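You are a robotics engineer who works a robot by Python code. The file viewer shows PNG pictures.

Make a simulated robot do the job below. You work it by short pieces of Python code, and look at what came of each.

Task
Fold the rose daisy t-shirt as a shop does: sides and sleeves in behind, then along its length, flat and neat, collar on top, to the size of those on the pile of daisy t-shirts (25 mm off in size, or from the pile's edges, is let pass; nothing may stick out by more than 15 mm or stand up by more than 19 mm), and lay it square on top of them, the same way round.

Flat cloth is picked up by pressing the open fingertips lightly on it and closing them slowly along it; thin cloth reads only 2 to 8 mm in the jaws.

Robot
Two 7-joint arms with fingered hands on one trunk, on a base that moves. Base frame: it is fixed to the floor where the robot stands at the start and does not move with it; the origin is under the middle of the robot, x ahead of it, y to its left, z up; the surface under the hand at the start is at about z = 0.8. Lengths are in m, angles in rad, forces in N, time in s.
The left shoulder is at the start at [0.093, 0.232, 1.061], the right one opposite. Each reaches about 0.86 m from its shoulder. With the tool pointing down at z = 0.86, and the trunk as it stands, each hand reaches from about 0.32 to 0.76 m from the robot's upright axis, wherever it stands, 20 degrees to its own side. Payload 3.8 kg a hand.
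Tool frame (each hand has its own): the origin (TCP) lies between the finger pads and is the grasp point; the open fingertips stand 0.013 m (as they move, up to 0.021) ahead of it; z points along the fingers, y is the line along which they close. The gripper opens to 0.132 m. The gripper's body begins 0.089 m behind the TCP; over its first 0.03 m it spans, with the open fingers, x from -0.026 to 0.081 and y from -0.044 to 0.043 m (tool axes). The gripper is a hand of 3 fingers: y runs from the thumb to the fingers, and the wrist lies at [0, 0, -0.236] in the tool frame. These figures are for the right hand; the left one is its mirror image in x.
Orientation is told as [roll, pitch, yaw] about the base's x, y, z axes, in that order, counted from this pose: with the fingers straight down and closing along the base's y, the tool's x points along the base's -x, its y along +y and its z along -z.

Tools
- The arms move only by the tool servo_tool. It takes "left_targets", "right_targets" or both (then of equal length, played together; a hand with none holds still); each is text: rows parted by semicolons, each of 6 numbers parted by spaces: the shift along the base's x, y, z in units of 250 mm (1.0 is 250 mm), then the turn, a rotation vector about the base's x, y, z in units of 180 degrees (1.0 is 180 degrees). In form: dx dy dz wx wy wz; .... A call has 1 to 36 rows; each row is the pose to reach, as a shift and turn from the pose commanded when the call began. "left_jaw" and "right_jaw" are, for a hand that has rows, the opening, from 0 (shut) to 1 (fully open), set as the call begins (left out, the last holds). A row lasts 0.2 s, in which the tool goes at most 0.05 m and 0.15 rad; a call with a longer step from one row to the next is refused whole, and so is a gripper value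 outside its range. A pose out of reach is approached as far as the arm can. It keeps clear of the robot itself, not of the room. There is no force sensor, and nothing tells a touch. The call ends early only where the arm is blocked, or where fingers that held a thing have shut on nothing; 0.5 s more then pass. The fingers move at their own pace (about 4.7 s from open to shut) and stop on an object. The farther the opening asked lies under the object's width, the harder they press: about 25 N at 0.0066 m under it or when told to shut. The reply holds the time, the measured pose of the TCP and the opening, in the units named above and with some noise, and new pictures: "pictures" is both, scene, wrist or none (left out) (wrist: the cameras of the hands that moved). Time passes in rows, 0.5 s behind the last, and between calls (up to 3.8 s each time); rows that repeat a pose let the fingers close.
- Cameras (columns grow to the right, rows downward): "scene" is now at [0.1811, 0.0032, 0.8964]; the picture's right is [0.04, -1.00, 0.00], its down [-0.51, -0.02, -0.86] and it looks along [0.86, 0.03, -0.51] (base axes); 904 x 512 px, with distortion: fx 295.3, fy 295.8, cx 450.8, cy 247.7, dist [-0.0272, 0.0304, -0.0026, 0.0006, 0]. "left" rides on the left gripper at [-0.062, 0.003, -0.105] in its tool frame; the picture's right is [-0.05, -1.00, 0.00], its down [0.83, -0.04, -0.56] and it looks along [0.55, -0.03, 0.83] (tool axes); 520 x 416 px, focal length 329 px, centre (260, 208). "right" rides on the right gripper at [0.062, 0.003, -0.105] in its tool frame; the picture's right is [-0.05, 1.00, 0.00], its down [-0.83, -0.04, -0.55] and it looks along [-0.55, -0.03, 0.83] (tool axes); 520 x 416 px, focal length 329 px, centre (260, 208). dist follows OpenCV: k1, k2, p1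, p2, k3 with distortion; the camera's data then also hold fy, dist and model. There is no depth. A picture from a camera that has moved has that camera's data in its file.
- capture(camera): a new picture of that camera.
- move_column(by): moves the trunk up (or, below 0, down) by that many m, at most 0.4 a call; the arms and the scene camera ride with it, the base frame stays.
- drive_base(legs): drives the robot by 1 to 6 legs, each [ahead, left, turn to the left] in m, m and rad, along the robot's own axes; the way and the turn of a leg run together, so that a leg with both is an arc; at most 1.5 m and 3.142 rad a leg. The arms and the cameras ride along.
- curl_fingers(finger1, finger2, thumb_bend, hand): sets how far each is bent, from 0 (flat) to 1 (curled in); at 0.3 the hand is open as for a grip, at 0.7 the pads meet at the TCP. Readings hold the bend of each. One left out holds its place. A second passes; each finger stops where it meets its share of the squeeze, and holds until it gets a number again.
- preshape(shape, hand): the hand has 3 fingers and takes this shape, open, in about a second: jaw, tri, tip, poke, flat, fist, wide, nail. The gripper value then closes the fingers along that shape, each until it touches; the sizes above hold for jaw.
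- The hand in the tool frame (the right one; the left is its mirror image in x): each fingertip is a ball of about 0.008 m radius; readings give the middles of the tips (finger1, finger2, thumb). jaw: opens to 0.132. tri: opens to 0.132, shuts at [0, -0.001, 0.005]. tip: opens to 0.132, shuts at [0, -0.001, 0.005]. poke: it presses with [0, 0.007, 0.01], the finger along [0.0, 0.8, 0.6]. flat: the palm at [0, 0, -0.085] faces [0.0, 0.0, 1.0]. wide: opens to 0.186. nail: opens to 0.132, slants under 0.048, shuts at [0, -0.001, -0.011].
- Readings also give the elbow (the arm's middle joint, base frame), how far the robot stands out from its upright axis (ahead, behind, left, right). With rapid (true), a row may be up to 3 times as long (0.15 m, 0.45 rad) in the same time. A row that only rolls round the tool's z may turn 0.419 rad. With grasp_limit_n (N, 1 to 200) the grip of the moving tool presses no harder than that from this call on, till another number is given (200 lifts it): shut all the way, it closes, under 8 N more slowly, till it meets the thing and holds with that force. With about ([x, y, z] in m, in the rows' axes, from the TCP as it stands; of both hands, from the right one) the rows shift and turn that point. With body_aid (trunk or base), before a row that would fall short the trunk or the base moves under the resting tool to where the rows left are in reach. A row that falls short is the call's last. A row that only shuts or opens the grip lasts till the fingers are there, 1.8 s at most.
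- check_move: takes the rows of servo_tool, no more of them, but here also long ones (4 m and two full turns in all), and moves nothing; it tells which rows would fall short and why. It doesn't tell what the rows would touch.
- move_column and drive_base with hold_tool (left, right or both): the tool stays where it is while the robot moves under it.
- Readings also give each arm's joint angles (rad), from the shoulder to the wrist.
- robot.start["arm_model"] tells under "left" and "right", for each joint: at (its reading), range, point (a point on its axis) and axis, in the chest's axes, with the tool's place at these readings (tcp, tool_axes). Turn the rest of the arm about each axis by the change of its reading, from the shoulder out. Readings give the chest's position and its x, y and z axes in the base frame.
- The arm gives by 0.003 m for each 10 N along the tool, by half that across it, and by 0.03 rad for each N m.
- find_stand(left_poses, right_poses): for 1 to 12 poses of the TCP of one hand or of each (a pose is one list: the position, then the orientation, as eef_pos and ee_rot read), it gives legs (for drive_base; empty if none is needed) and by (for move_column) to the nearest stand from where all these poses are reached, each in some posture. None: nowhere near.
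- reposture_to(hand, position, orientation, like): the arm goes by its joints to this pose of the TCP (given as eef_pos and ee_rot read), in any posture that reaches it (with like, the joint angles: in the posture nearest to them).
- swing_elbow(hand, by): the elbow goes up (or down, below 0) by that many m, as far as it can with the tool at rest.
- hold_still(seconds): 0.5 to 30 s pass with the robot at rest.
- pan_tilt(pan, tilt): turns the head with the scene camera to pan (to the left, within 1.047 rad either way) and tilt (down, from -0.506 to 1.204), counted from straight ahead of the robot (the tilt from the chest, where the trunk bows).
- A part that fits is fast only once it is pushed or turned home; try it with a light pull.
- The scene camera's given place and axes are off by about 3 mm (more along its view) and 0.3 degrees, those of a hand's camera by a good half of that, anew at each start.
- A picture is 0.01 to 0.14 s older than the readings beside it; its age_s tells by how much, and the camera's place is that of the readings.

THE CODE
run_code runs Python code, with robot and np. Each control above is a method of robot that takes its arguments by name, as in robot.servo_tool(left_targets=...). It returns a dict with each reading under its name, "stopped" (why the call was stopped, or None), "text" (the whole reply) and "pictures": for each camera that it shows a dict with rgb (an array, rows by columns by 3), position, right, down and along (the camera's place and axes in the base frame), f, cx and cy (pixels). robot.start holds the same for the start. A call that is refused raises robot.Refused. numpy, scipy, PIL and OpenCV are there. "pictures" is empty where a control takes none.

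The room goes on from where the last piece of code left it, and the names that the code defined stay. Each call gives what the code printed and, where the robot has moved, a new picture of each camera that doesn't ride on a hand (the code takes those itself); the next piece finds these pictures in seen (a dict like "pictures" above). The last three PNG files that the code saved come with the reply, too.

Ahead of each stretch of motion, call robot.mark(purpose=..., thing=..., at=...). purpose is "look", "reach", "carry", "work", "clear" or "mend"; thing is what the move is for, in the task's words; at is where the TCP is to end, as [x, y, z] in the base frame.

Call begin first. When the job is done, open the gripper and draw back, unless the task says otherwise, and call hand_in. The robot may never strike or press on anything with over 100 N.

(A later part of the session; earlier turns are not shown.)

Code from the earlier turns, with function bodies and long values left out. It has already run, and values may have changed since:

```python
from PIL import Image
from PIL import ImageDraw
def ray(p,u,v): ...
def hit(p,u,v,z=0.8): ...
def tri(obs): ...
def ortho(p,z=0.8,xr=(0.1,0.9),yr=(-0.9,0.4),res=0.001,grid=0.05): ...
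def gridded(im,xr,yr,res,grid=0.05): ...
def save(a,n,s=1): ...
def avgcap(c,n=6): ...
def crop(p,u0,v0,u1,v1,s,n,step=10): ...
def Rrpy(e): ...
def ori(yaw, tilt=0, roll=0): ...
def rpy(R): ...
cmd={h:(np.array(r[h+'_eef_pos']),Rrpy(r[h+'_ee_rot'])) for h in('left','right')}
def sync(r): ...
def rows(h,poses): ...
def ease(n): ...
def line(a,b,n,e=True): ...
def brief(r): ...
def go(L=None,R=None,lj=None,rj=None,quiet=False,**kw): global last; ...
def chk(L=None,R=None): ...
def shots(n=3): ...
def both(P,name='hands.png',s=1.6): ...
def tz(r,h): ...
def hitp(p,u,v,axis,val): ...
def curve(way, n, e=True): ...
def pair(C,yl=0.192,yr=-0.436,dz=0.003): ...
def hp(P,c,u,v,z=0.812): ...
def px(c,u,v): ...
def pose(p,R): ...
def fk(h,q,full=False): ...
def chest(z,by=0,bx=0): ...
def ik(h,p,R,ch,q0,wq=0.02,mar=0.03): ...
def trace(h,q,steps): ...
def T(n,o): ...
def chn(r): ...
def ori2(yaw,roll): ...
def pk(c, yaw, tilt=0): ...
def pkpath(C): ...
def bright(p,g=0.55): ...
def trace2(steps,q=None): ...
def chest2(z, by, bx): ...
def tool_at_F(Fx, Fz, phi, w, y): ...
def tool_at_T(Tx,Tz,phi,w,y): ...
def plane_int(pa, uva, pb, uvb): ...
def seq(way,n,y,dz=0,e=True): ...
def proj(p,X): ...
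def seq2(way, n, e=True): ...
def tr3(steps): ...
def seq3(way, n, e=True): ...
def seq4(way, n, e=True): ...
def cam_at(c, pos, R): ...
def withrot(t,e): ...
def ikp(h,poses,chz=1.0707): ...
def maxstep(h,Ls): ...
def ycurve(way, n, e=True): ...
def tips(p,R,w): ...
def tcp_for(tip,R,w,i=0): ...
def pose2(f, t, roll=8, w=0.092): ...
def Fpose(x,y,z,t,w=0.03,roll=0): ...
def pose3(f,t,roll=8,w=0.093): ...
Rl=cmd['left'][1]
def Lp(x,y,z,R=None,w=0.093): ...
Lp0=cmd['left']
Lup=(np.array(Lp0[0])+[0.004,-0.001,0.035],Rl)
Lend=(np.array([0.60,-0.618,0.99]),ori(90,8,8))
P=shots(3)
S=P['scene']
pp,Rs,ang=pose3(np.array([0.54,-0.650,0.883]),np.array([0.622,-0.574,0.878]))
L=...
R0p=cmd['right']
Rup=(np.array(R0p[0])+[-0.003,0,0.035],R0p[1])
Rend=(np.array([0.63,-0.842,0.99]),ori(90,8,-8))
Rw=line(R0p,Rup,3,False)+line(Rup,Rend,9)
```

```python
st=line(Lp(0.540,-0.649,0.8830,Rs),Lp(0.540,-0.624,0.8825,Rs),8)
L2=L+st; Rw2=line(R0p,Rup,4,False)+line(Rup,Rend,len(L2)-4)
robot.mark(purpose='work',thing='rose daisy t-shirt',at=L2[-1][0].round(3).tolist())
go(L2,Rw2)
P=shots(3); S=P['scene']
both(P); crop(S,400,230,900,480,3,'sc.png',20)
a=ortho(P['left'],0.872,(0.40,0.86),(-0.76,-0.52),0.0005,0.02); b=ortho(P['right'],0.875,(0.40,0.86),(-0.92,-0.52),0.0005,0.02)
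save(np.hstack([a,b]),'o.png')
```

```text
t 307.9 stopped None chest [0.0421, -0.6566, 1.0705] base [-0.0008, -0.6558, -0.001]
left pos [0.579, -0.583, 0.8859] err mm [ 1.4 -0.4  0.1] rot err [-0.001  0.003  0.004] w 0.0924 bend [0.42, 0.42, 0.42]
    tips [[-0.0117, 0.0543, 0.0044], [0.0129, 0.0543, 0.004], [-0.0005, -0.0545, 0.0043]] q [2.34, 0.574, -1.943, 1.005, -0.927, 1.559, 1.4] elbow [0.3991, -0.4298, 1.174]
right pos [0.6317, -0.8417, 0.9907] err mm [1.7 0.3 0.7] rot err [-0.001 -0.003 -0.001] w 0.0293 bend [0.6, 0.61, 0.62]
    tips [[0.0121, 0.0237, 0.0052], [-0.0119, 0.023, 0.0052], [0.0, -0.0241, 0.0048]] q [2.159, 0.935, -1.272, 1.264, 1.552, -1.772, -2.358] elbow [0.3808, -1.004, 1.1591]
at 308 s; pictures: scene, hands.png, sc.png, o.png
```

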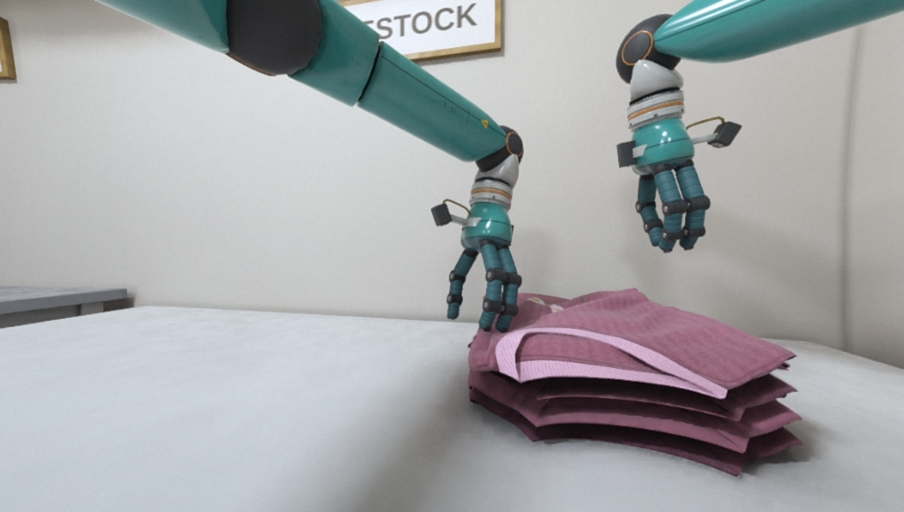

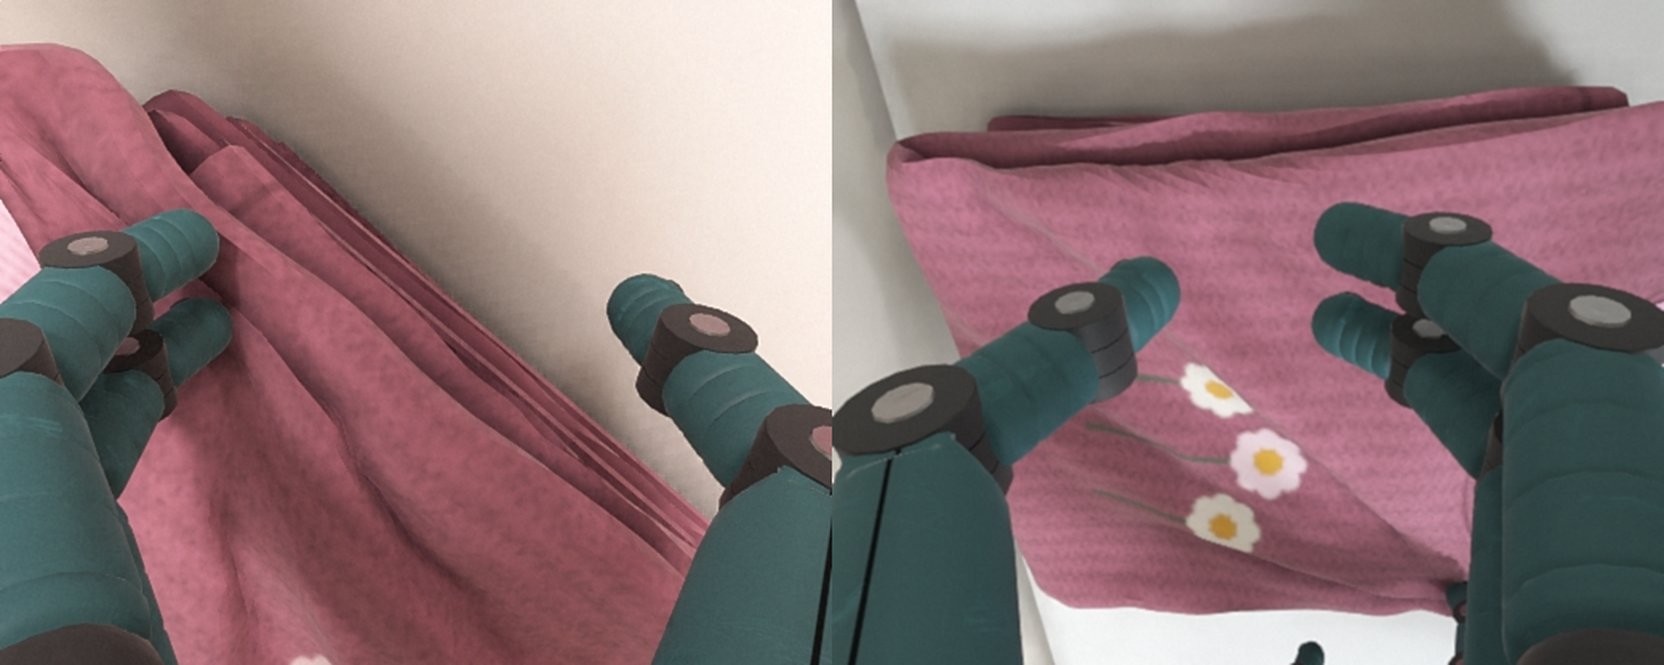

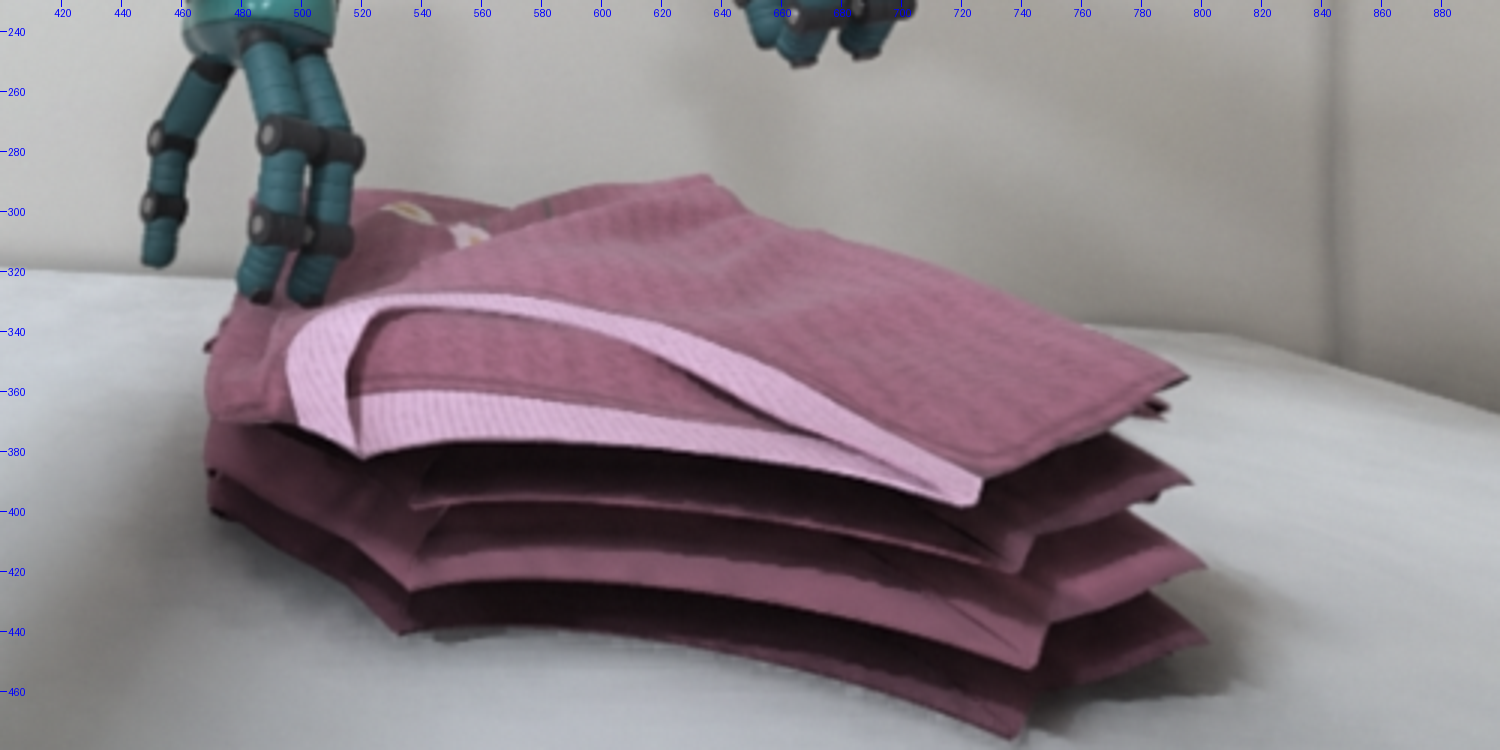

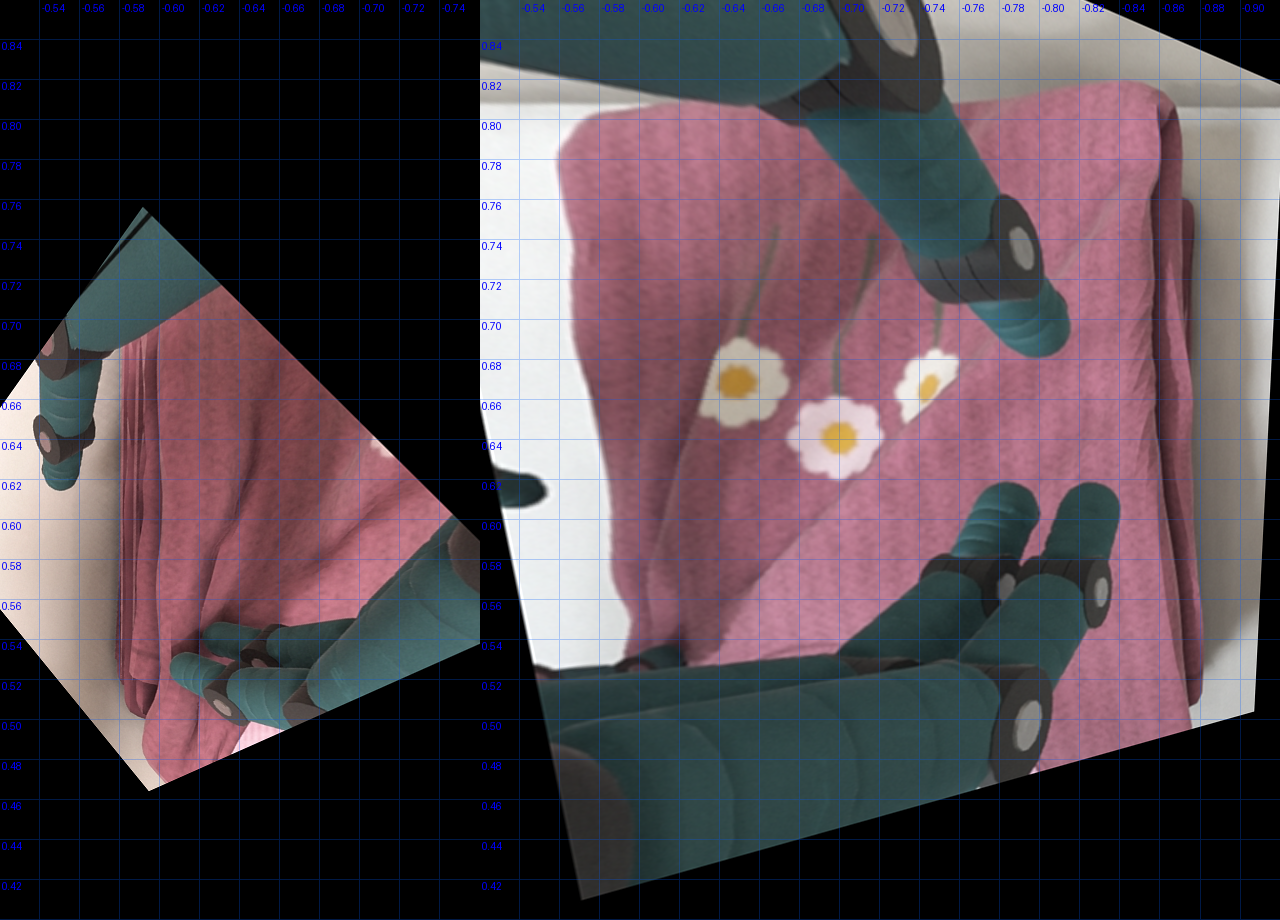

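```python
Lp0=cmd['left']
Lup=(np.array(Lp0[0])+[0.0,-0.002,0.03],Rs)
Lend=(np.array([0.60,-0.618,0.99]),ori(90,8,8))
L=[(np.array(Lp0[0])+[0,-0.001,0.004],Rs),(np.array(Lp0[0])+[0,-0.002,0.013],Rs),Lup]+line(Lup,Lend,8)
Rw=line(cmd['right'],(np.array([0.60,-0.842,0.99]),ori(90,6,-8)),len(L))
robot.mark(purpose='clear',thing='rose daisy t-shirt',at=L[-1][0].round(3).tolist())
go(L,Rw,rj=0.7)
P=shots(3); S=P['scene']
both(P); crop(S,400,230,900,480,3,'sc.png',20)
a=ortho(P['left'],0.874,(0.40,0.86),(-0.92,-0.54),0.0005,0.02); b=ortho(P['right'],0.874,(0.40,0.86),(-0.92,-0.54),0.0005,0.02)
save(np.hstack([a,b]),'o.png')
```

```text
t 310.9 stopped None chest [0.0422, -0.6564, 1.0708] base [-0.0008, -0.6557, -0.001]
left pos [0.6008, -0.6187, 0.9893] err mm [ 0.8 -0.7 -0.7] rot err [0.005 0.002 0.003] w 0.0917 bend [0.42, 0.42, 0.42]
    tips [[-0.0117, 0.0543, 0.0044], [0.0129, 0.0543, 0.004], [-0.0005, -0.0545, 0.0043]] q [2.55, 0.625, -1.874, 1.176, -1.108, 1.475, 0.946] elbow [0.3709, -0.4281, 1.2422]
right pos [0.6012, -0.8406, 0.9907] err mm [1.2 1.4 0.7] rot err [-0.001 -0.003  0.004] w 0.0912 bend [0.42, 0.42, 0.43]
    tips [[0.0119, 0.0545, 0.0064], [-0.0115, 0.054, 0.0061], [-0.0005, -0.0546, 0.0041]] q [2.162, 0.99, -1.278, 1.389, 1.611, -1.794, -2.283] elbow [0.373, -1.0198, 1.163]
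at 311 s; pictures: scene, hands.png, sc.png, o.png
```

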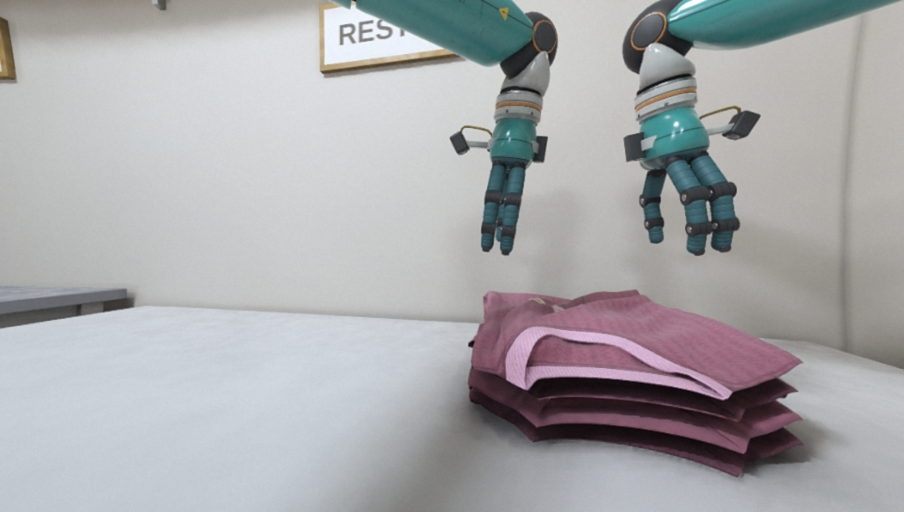

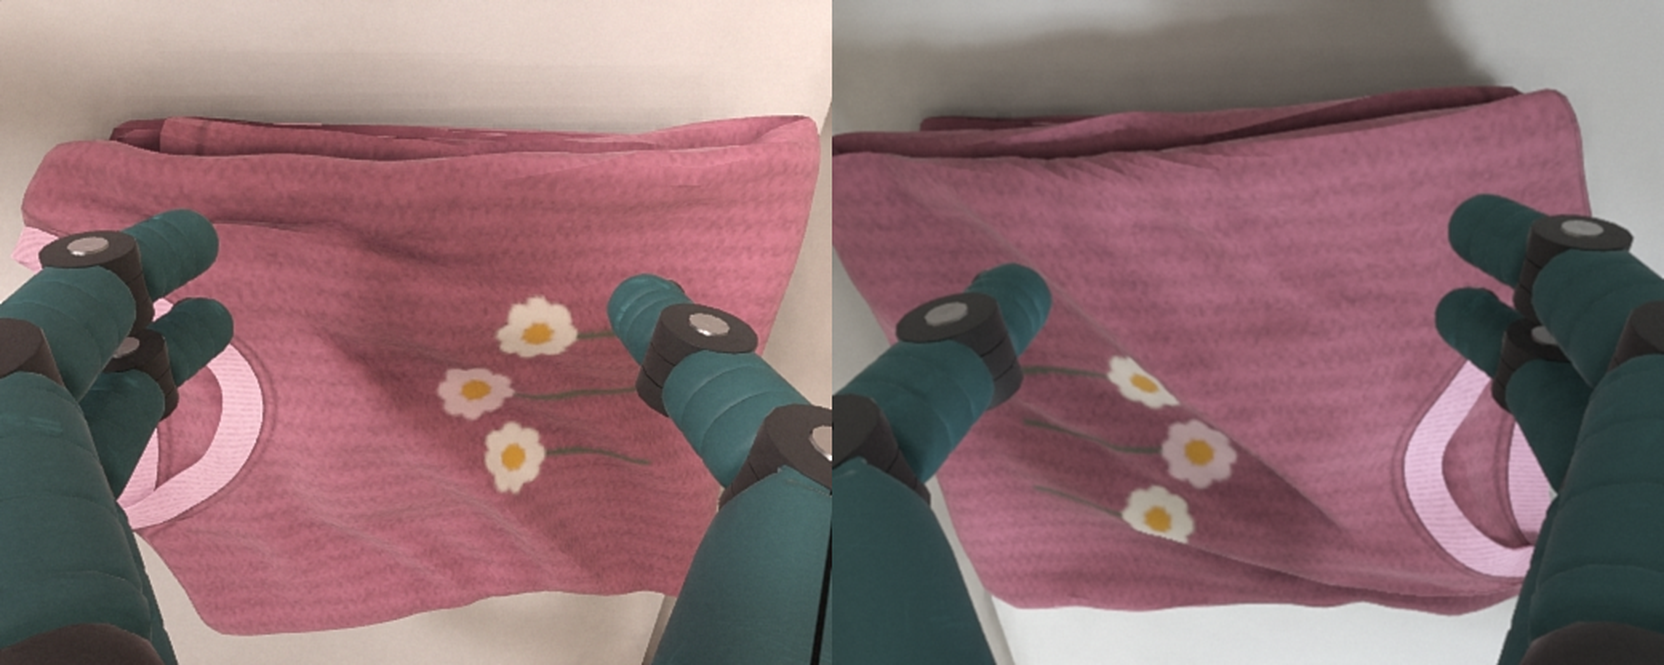

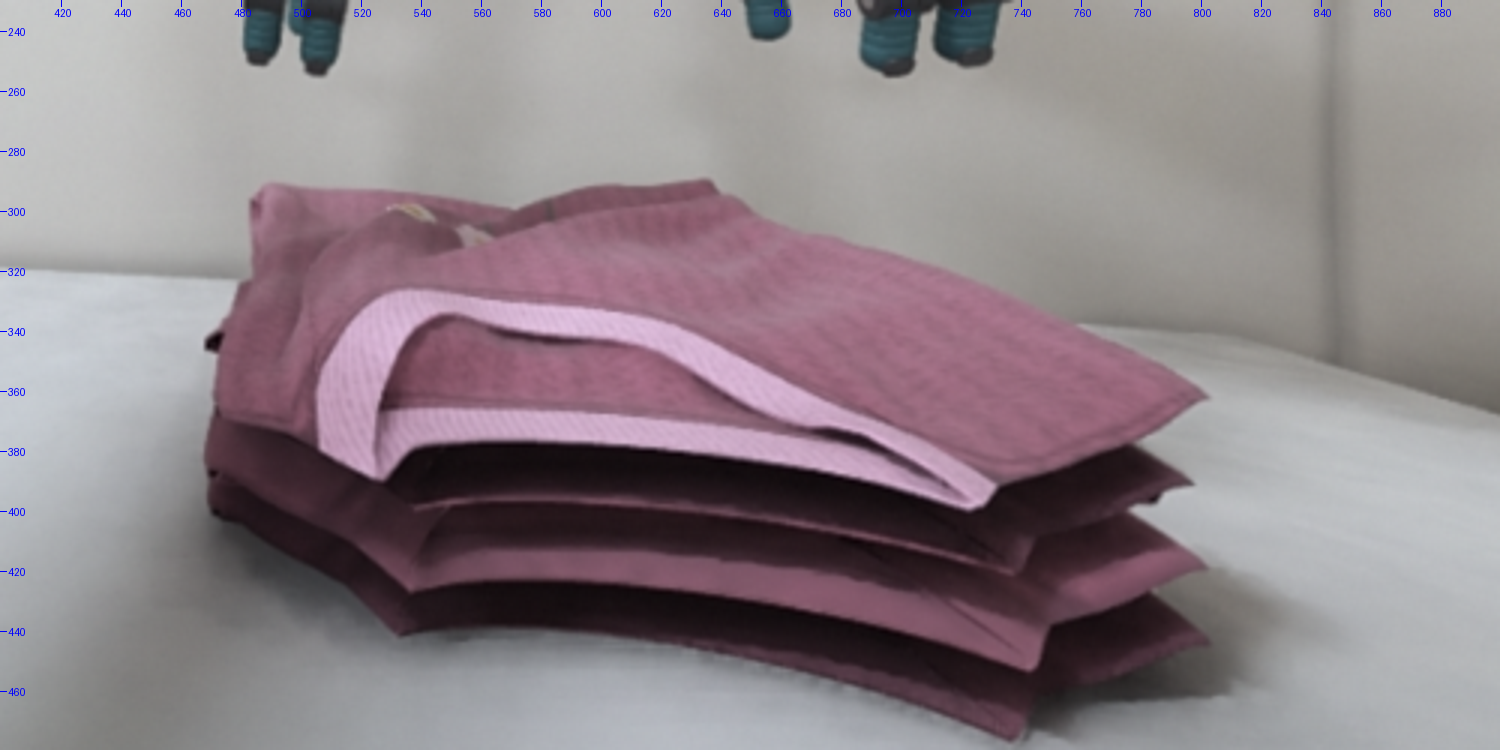

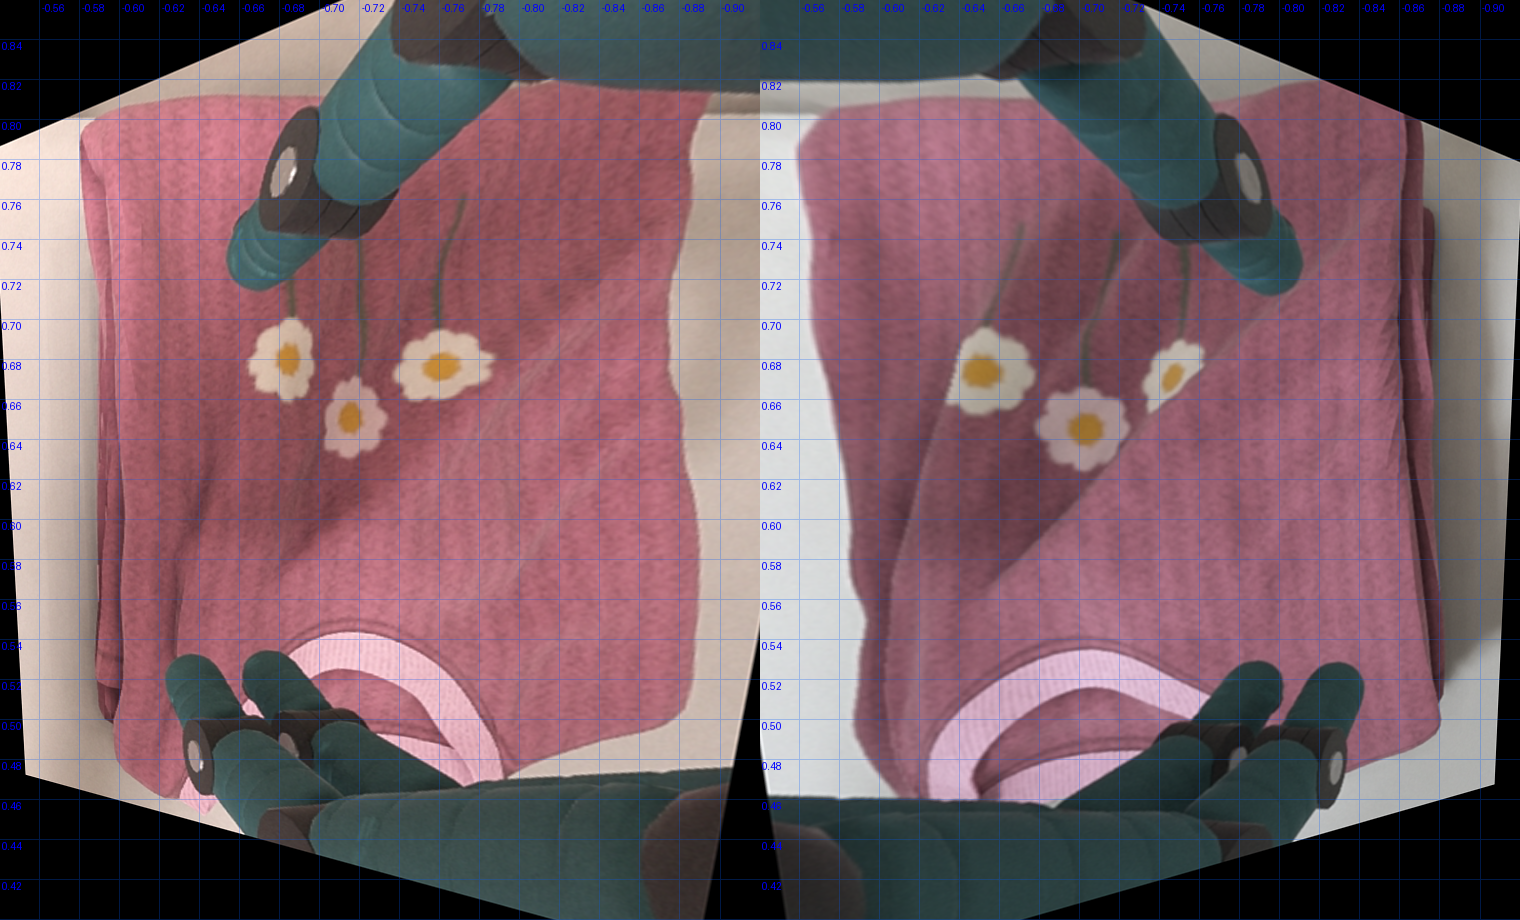

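```python
P=shots(8); S=P['scene']
import cv2
def hmap(P,dx=0.005,xr=(0.44,0.84),yr=(-0.90,-0.56),res=0.001,zs=np.arange(0.856,0.912,0.001),win=9):
    def feat(p):
        g=p['rgb'].astype(np.float32).mean(2); g=np.log(g+5)
        return g
    xs=np.arange(xr[1],xr[0],-res); ys=np.arange(yr[1],yr[0],-res)
    X,Y=np.meshgrid(xs,ys,indexing='ij')
    F={c:feat(P[c]) for c in('left','right')}
    M={c:((P[c]['rgb'][...,0].astype(int)-P[c]['rgb'][...,1].astype(int))>8).astype(np.float32) for c in F}
    C=[]
    for z in zs:
        W={};m=1
        for c,d in(('left',dx/2),('right',-dx/2)):
            uv=proj(P[c],np.stack([X+d,Y,np.full_like(X,z)],-1)).astype(np.float32)
            g=cv2.remap(F[c],uv[...,0],uv[...,1],cv2.INTER_CUBIC)
            mm=cv2.remap(M[c],uv[...,0],uv[...,1],cv2.INTER_LINEAR)
            m=m*cv2.erode((mm>0.9).astype(np.uint8),np.ones((5,5)))
            W[c]=np.clip(cv2.GaussianBlur(g,(0,0),1.0)-cv2.GaussianBlur(g,(0,0),3.5),-0.02,0.02)
        a=W['left']*m;b=W['right']*m
        G=lambda q:cv2.GaussianBlur(q.astype(np.float32),(0,0),win)
        C.append(G(a*b)/np.sqrt(G(a*a)*G(b*b)+1e-12)*(G(m)>0.35))
    C=np.array(C); return zs[C.argmax(0)],C.max(0),xs,ys
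for dx in (0.002,0.003,0.004,0.005,0.006,0.007):
    Z,Cm,xs,ys=hmap(P,dx); print(dx,Cm[Cm>0].mean().round(3))
```

```text
0.002 0.355
0.003 0.356
0.004 0.359
0.005 0.362
0.006 0.363
0.007 0.364
at 311 s; pictures: none, as the robot has not moved
```

```python
Z,Cm,xs,ys=hmap(P,0.0055,win=8)
def showZ(Z,Cm,n='z.png',th=0.33):
    col=cv2.applyColorMap(np.clip((Z-0.86)/0.045*255,0,255).astype(np.uint8),cv2.COLORMAP_JET)[...,::-1].copy()
    col[Cm<th]=40
    col=cv2.resize(col,None,fx=2.5,fy=2.5,interpolation=cv2.INTER_NEAREST)
    im=gridded(col,(0.44,0.84),(-0.90,-0.56),0.0004,0.02)
    I=Image.fromarray(im);D=ImageDraw.Draw(I)
    for i in range(10,Z.shape[0],20):
        for j in range(10,Z.shape[1],20):
            if Cm[i,j]>th: D.text((j*2.5-8,i*2.5-5),'%d'%round((Z[i,j]-0.8)*1000),fill=(0,0,0))
    I.save(n)
showZ(Z,Cm)
crop(S,460,275,700,400,6,'sc2.png')
```

```text
at 311 s; pictures: z.png, sc2.png
```

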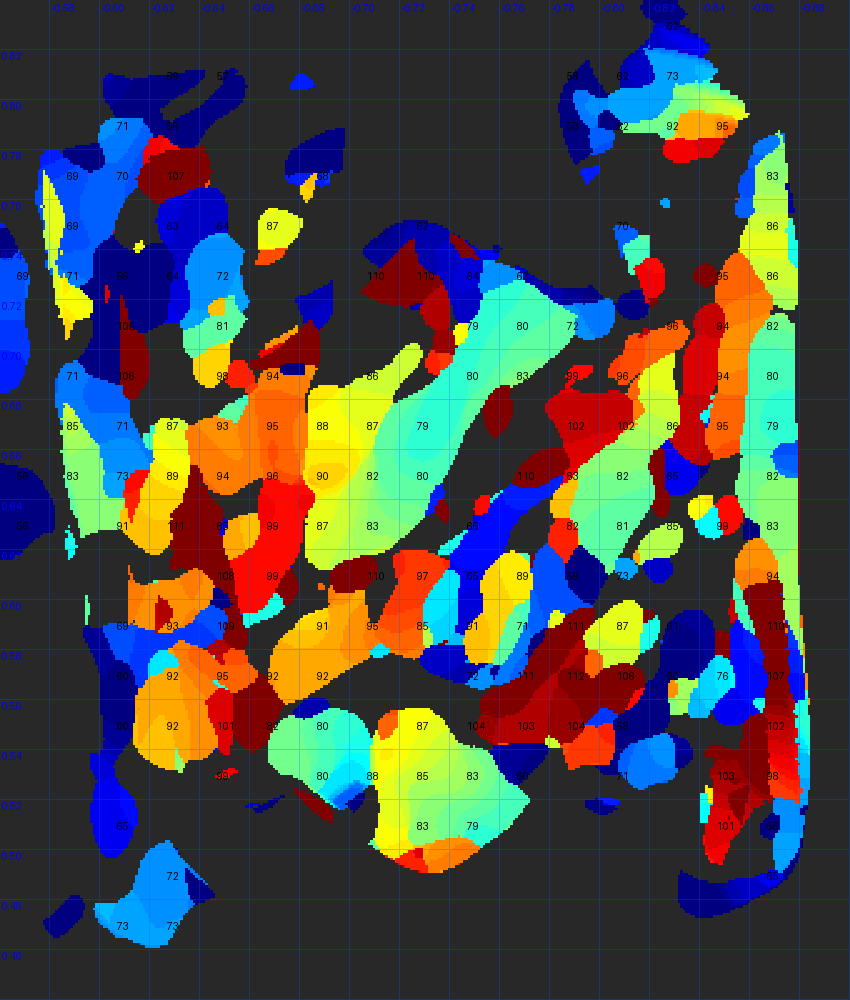

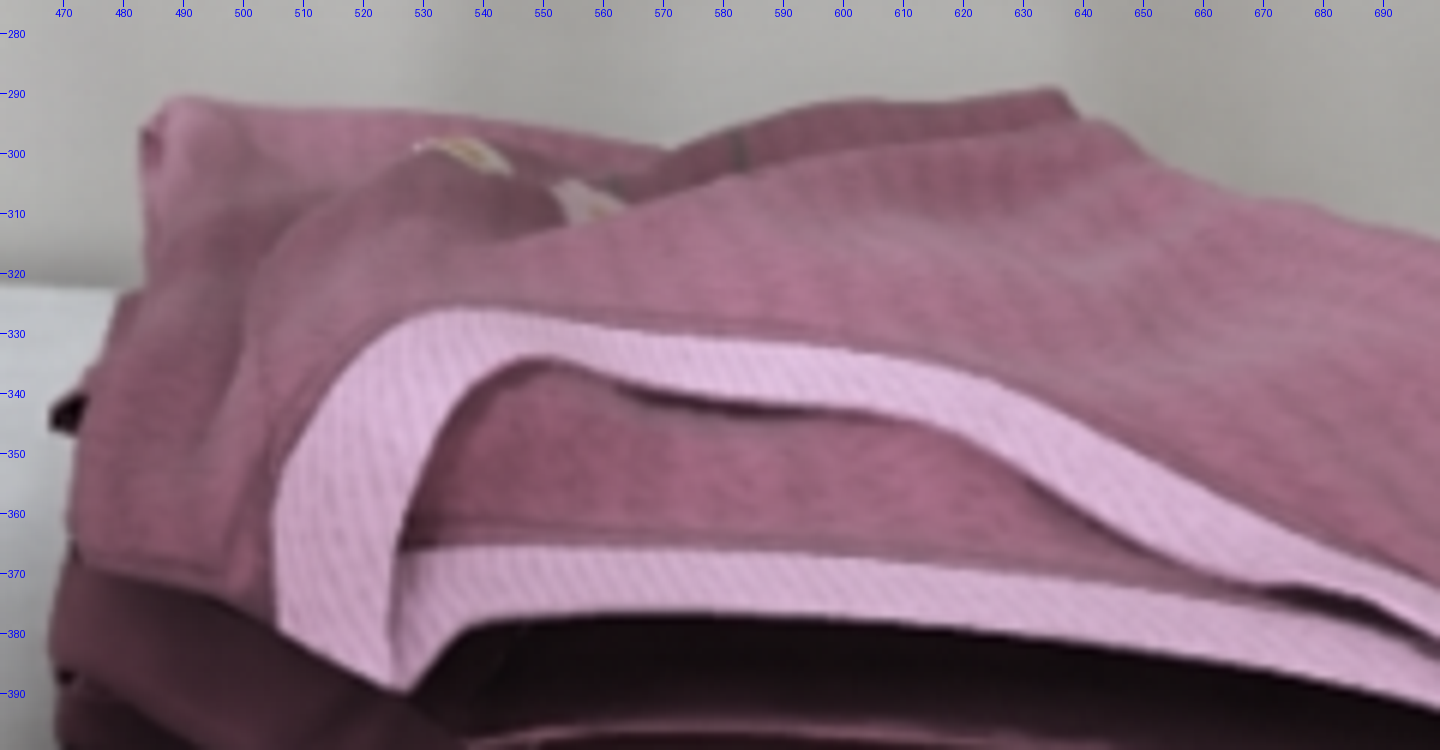

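```python
pl,Rl2,ang=pose2(np.array([0.572,-0.655,0.885]),np.array([0.680,-0.662,0.886]))
print(ang,[t.round(4) for t in tips(pl,Rl2,0.092)])
def Lq(dx,dy,dz): return (pl+np.array([dx,dy,dz]),Rl2)
def Rq(x,y,z,t=1): return Fpose(x,y,z,t,w=0.092,roll=-5)
L=line(cmd['left'],Lq(0,0,0.022),7)+[Lq(0,0,0.012),Lq(0,0.001,0.005),Lq(0,0.002,0.001)]+line(Lq(0,0.002,0.0),Lq(0.002,0.005,-0.001),7)
Rw=line(cmd['right'],Rq(0.655,-0.818,0.912),7)+[Rq(0.655,-0.818,0.900),Rq(0.655,-0.819,0.892),Rq(0.654,-0.820,0.887)]+line(Rq(0.654,-0.820,0.886),Rq(0.644,-0.834,0.8835),7)
print([t.round(4) for t in tips(*Rw[-1],0.092)])
print(maxstep('left',L),maxstep('right',Rw)); chk(L,Rw)
```

```text
[80.11905125  0.51856383] [array([ 0.572, -0.655,  0.885]), array([ 0.5761, -0.6316,  0.8883]), array([ 0.6814, -0.6621,  0.886 ])]
[array([ 0.644 , -0.846 ,  0.8845]), array([ 0.644 , -0.822 ,  0.8825]), array([ 0.753 , -0.8337,  0.8864])]
(np.float64(0.015848393842112746), np.float64(0.03845204676438306)) (np.float64(0.023631643676982138), np.float64(0.018097394505276337))
right hand would fall short: row 7, 8, 9 (row 7: the arm is stretched; short by 0.007 m and 0.0 rad; another posture of the arm reaches the last pose; with body_aid the robot looks for a place from which the rows are in reach)
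left fingertips at the last pose, as now bent (base frame): [[0.579, -0.627, 0.887], [0.575, -0.651, 0.884], [0.684, -0.658, 0.884]]
right fingertips at the last pose, as now bent (base frame): [[0.645, -0.845, 0.884], [0.645, -0.822, 0.882], [0.754, -0.833, 0.887]]
at 311 s; pictures: scene
```

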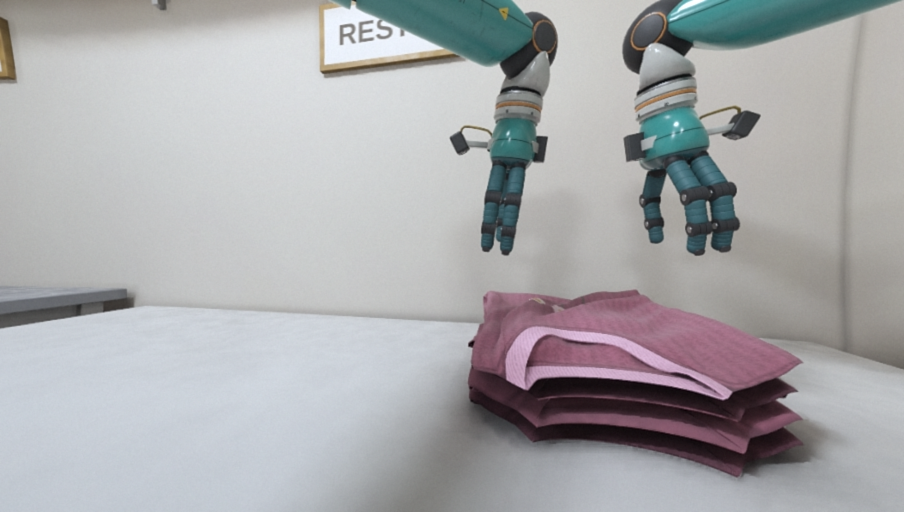

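```python
t=2.5
Rw=line(cmd['right'],Rq(0.643,-0.818,0.912,t+2),7)+[Rq(0.646,-0.818,0.900,t+1),Rq(0.647,-0.819,0.891,t),Rq(0.647,-0.820,0.886,t)]+line(Rq(0.647,-0.820,0.885,t),Rq(0.637,-0.834,0.8835,1),7)
print([q.round(4) for q in tips(*Rw[-1],0.092)])
a={'left_targets':rows('left',L),'right_targets':rows('right',Rw)}
txt=robot.check_move(**a)['text']; print(txt)
if 'every row is in reach' in txt:
    robot.mark(purpose='work',thing='rose daisy t-shirt',at=Rw[-1][0].round(3).tolist())
    go(L,Rw)
    P=shots(3); S=P['scene']
    both(P); crop(S,400,230,900,480,3,'sc.png',20)
    a=ortho(P['left'],0.874,(0.50,0.86),(-0.76,-0.54),0.0004,0.02); b=ortho(P['right'],0.874,(0.50,0.86),(-0.92,-0.68),0.0004,0.02)
    save(np.hstack([a,b]),'o.png')
```

```text
[array([ 0.637 , -0.846 ,  0.8845]), array([ 0.637 , -0.822 ,  0.8825]), array([ 0.746 , -0.8337,  0.8864])]
every row is in reach
left fingertips at the last pose, as now bent (base frame): [[0.579, -0.627, 0.887], [0.575, -0.651, 0.884], [0.684, -0.658, 0.884]]
right fingertips at the last pose, as now bent (base frame): [[0.638, -0.845, 0.884], [0.638, -0.822, 0.882], [0.747, -0.833, 0.887]]
t 314.8 stopped None chest [0.042, -0.6565, 1.0708] base [-0.0008, -0.6558, -0.001]
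left pos [0.6298, -0.649, 0.8898] err mm [ 0.6 -0.8 -0. ] rot err [0.004 0.002 0.002] w 0.0919 bend [0.42, 0.42, 0.42]
    tips [[-0.0117, 0.0543, 0.0044], [0.0129, 0.0543, 0.004], [-0.0005, -0.0545, 0.0043]] q [2.313, 0.365, -1.85, 0.737, -1.105, 1.52, 0.607] elbow [0.3969, -0.4941, 1.1511]
right pos [0.6921, -0.8326, 0.891] err mm [1.2 0.9 1.6] rot err [ 0.001 -0.004  0.006] w 0.0917 bend [0.42, 0.42, 0.42]
    tips [[0.012, 0.0542, 0.0046], [-0.0115, 0.054, 0.0061], [-0.0005, -0.0546, 0.0041]] q [2.053, 0.632, -1.293, 0.656, 1.515, -1.663, -2.684] elbow [0.41, -0.921, 1.1039]
at 315 s; pictures: scene, hands.png, sc.png, o.png
```

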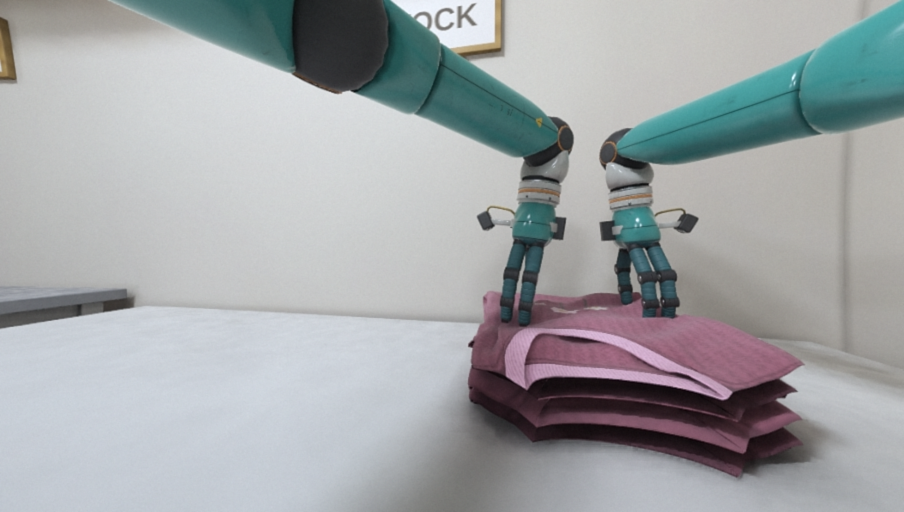

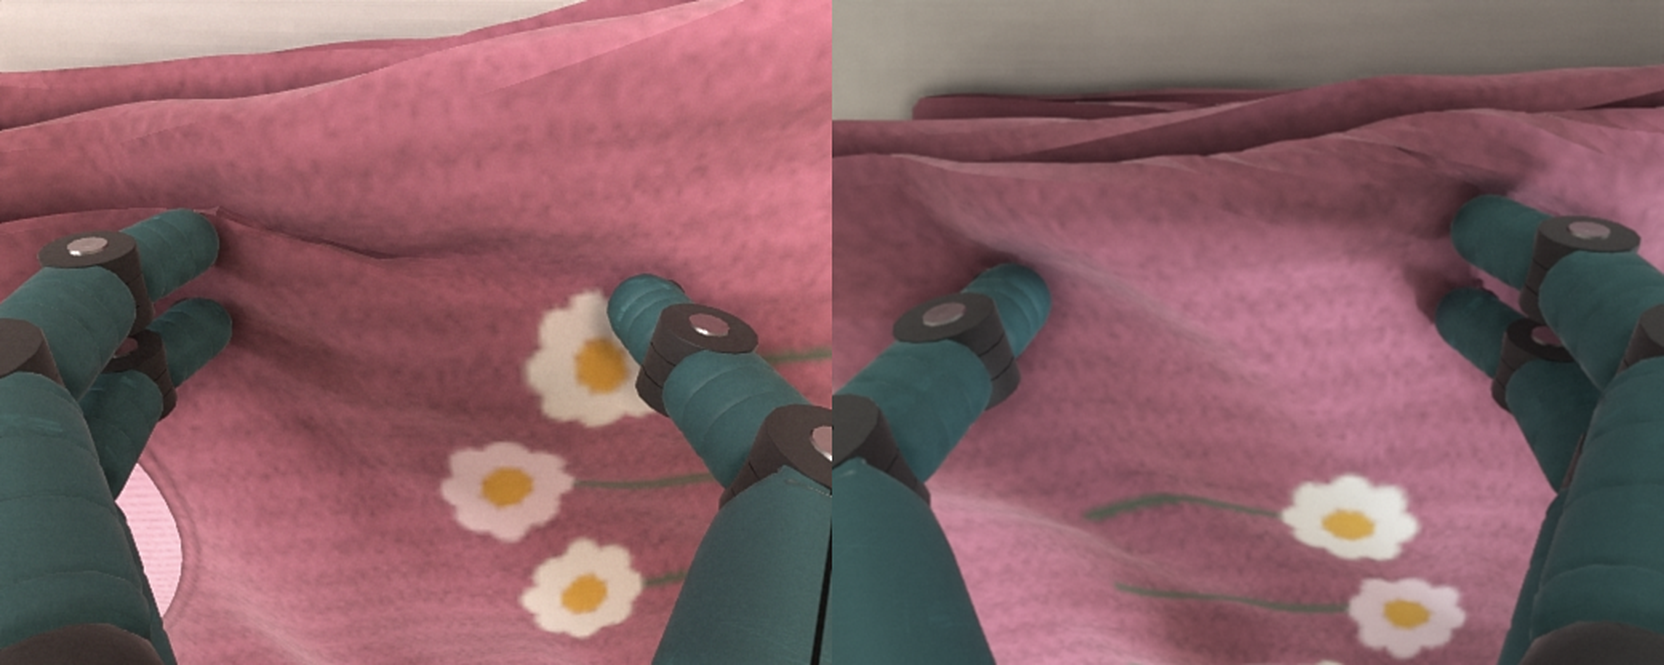

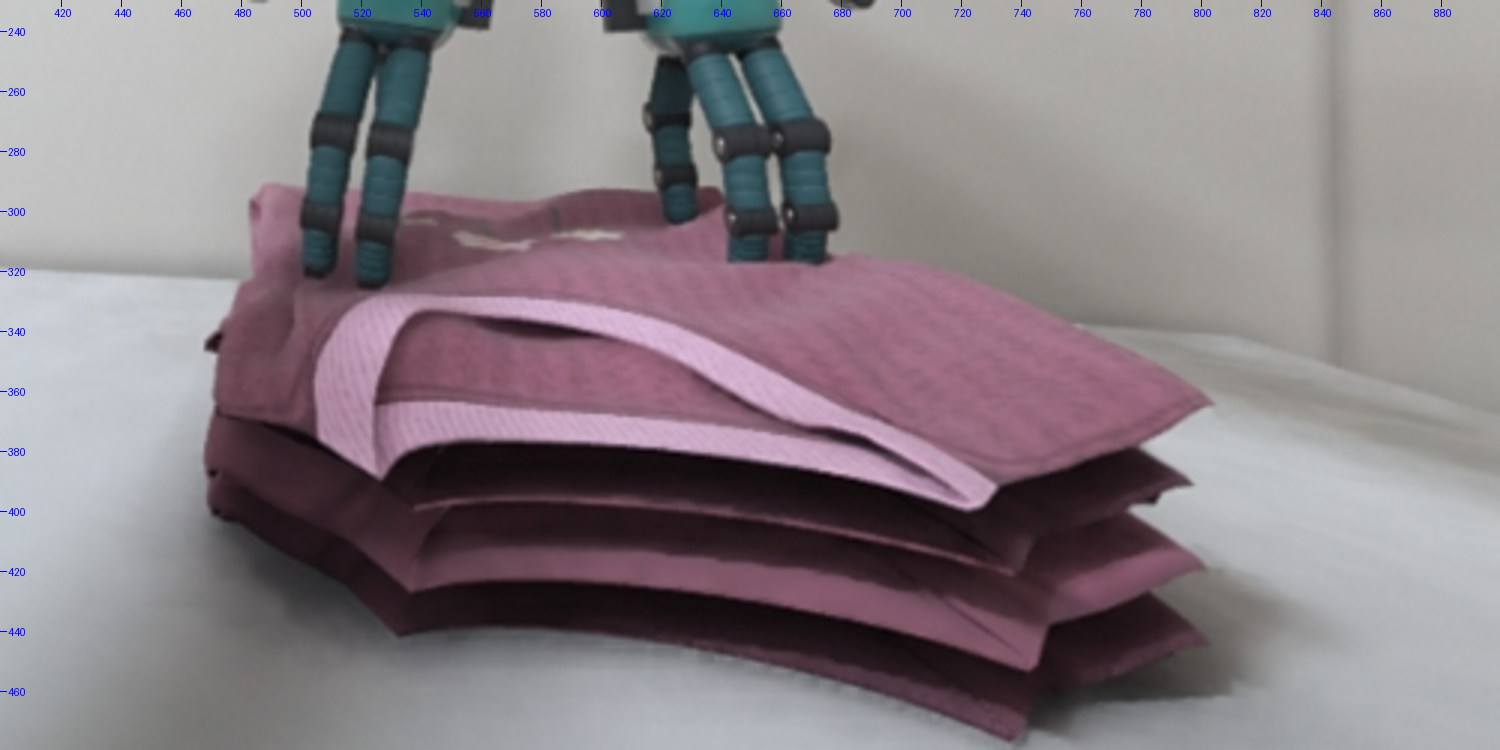

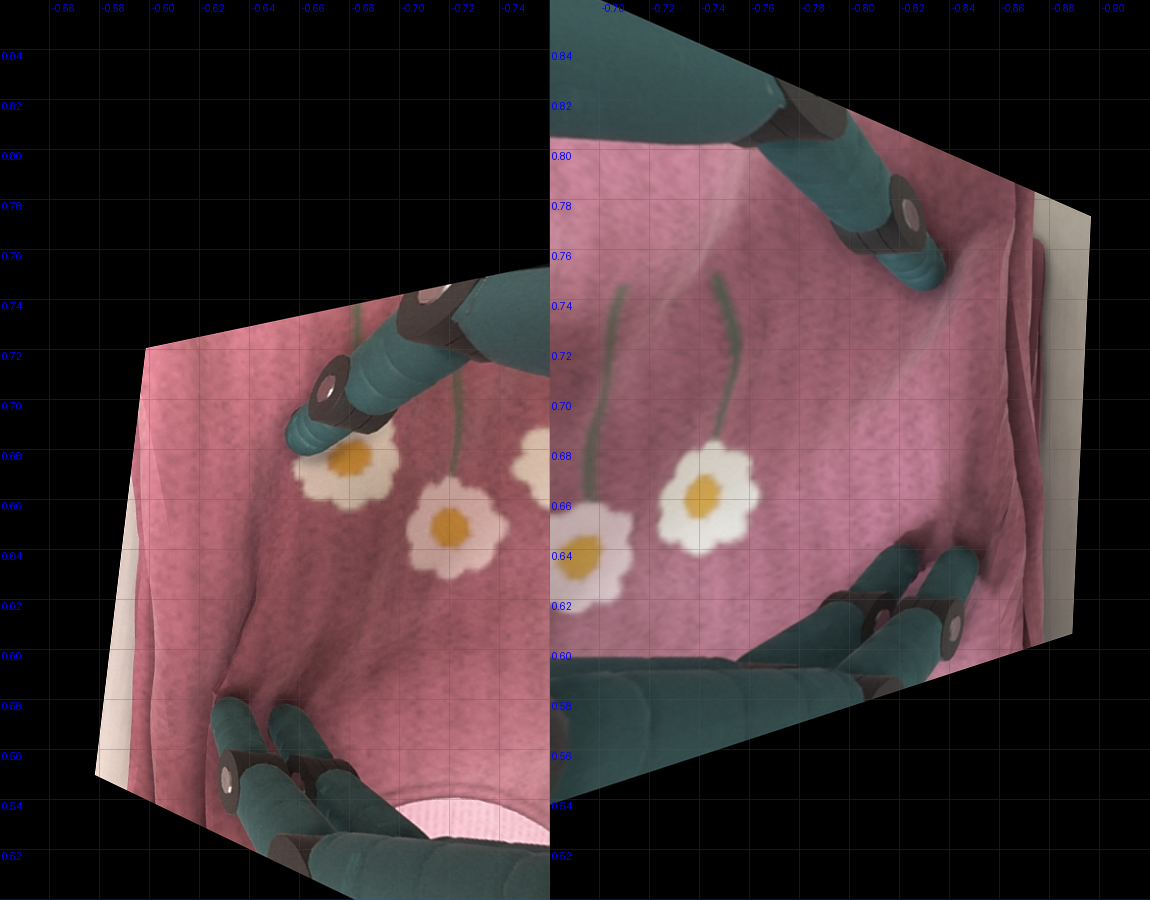

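```python
Lp0=cmd['left']; Rp0=cmd['right']
Lup=(np.array(Lp0[0])+[0,0,0.03],Lp0[1]); Rup=(np.array(Rp0[0])+[-0.003,0,0.028],ori(90,3,-5))
L=[(np.array(Lp0[0])+[0,0,0.004],Lp0[1]),(np.array(Lp0[0])+[0,0,0.014],Lp0[1]),Lup]+line(Lup,(np.array([0.62,-0.618,0.99]),ori(90,8,8)),6)
Rw=[(np.array(Rp0[0])+[0,0,0.004],Rp0[1]),(np.array(Rp0[0])+[-0.001,0,0.014],ori(90,2,-5)),Rup]+line(Rup,(np.array([0.67,-0.842,0.98]),ori(90,12,-8)),6)
robot.mark(purpose='clear',thing='rose daisy t-shirt',at=Rw[-1][0].round(3).tolist())
go(L,Rw)
P=shots(4); S=P['scene']
both(P); crop(S,400,230,900,480,3,'sc.png',20)
a=ortho(P['left'],0.876,(0.40,0.86),(-0.92,-0.54),0.0005,0.02); b=ortho(P['right'],0.876,(0.40,0.86),(-0.92,-0.54),0.0005,0.02)
save(np.hstack([a,b]),'o.png')
```

```text
t 317.4 stopped None chest [0.0421, -0.6565, 1.0709] base [-0.0008, -0.6557, -0.001]
left pos [0.6211, -0.6184, 0.9897] err mm [ 1.1 -0.4 -0.3] rot err [-0.002  0.002 -0.002] w 0.0922 bend [0.42, 0.42, 0.42]
    tips [[-0.0117, 0.0543, 0.0044], [0.0129, 0.0543, 0.004], [-0.0005, -0.0545, 0.0043]] q [2.522, 0.583, -1.876, 1.051, -1.103, 1.491, 0.866] elbow [0.3758, -0.44, 1.2322]
right pos [0.6714, -0.8413, 0.98] err mm [1.4 0.7 0. ] rot err [-0.     0.002  0.005] w 0.0914 bend [0.42, 0.42, 0.42]
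    tips [[0.0119, 0.0554, 0.0049], [-0.0117, 0.0546, 0.0051], [-0.0005, -0.0546, 0.0041]] q [2.157, 0.876, -1.306, 1.131, 1.491, -1.677, -2.445] elbow [0.3879, -0.987, 1.1542]
at 317 s; pictures: scene, hands.png, sc.png, o.png
```

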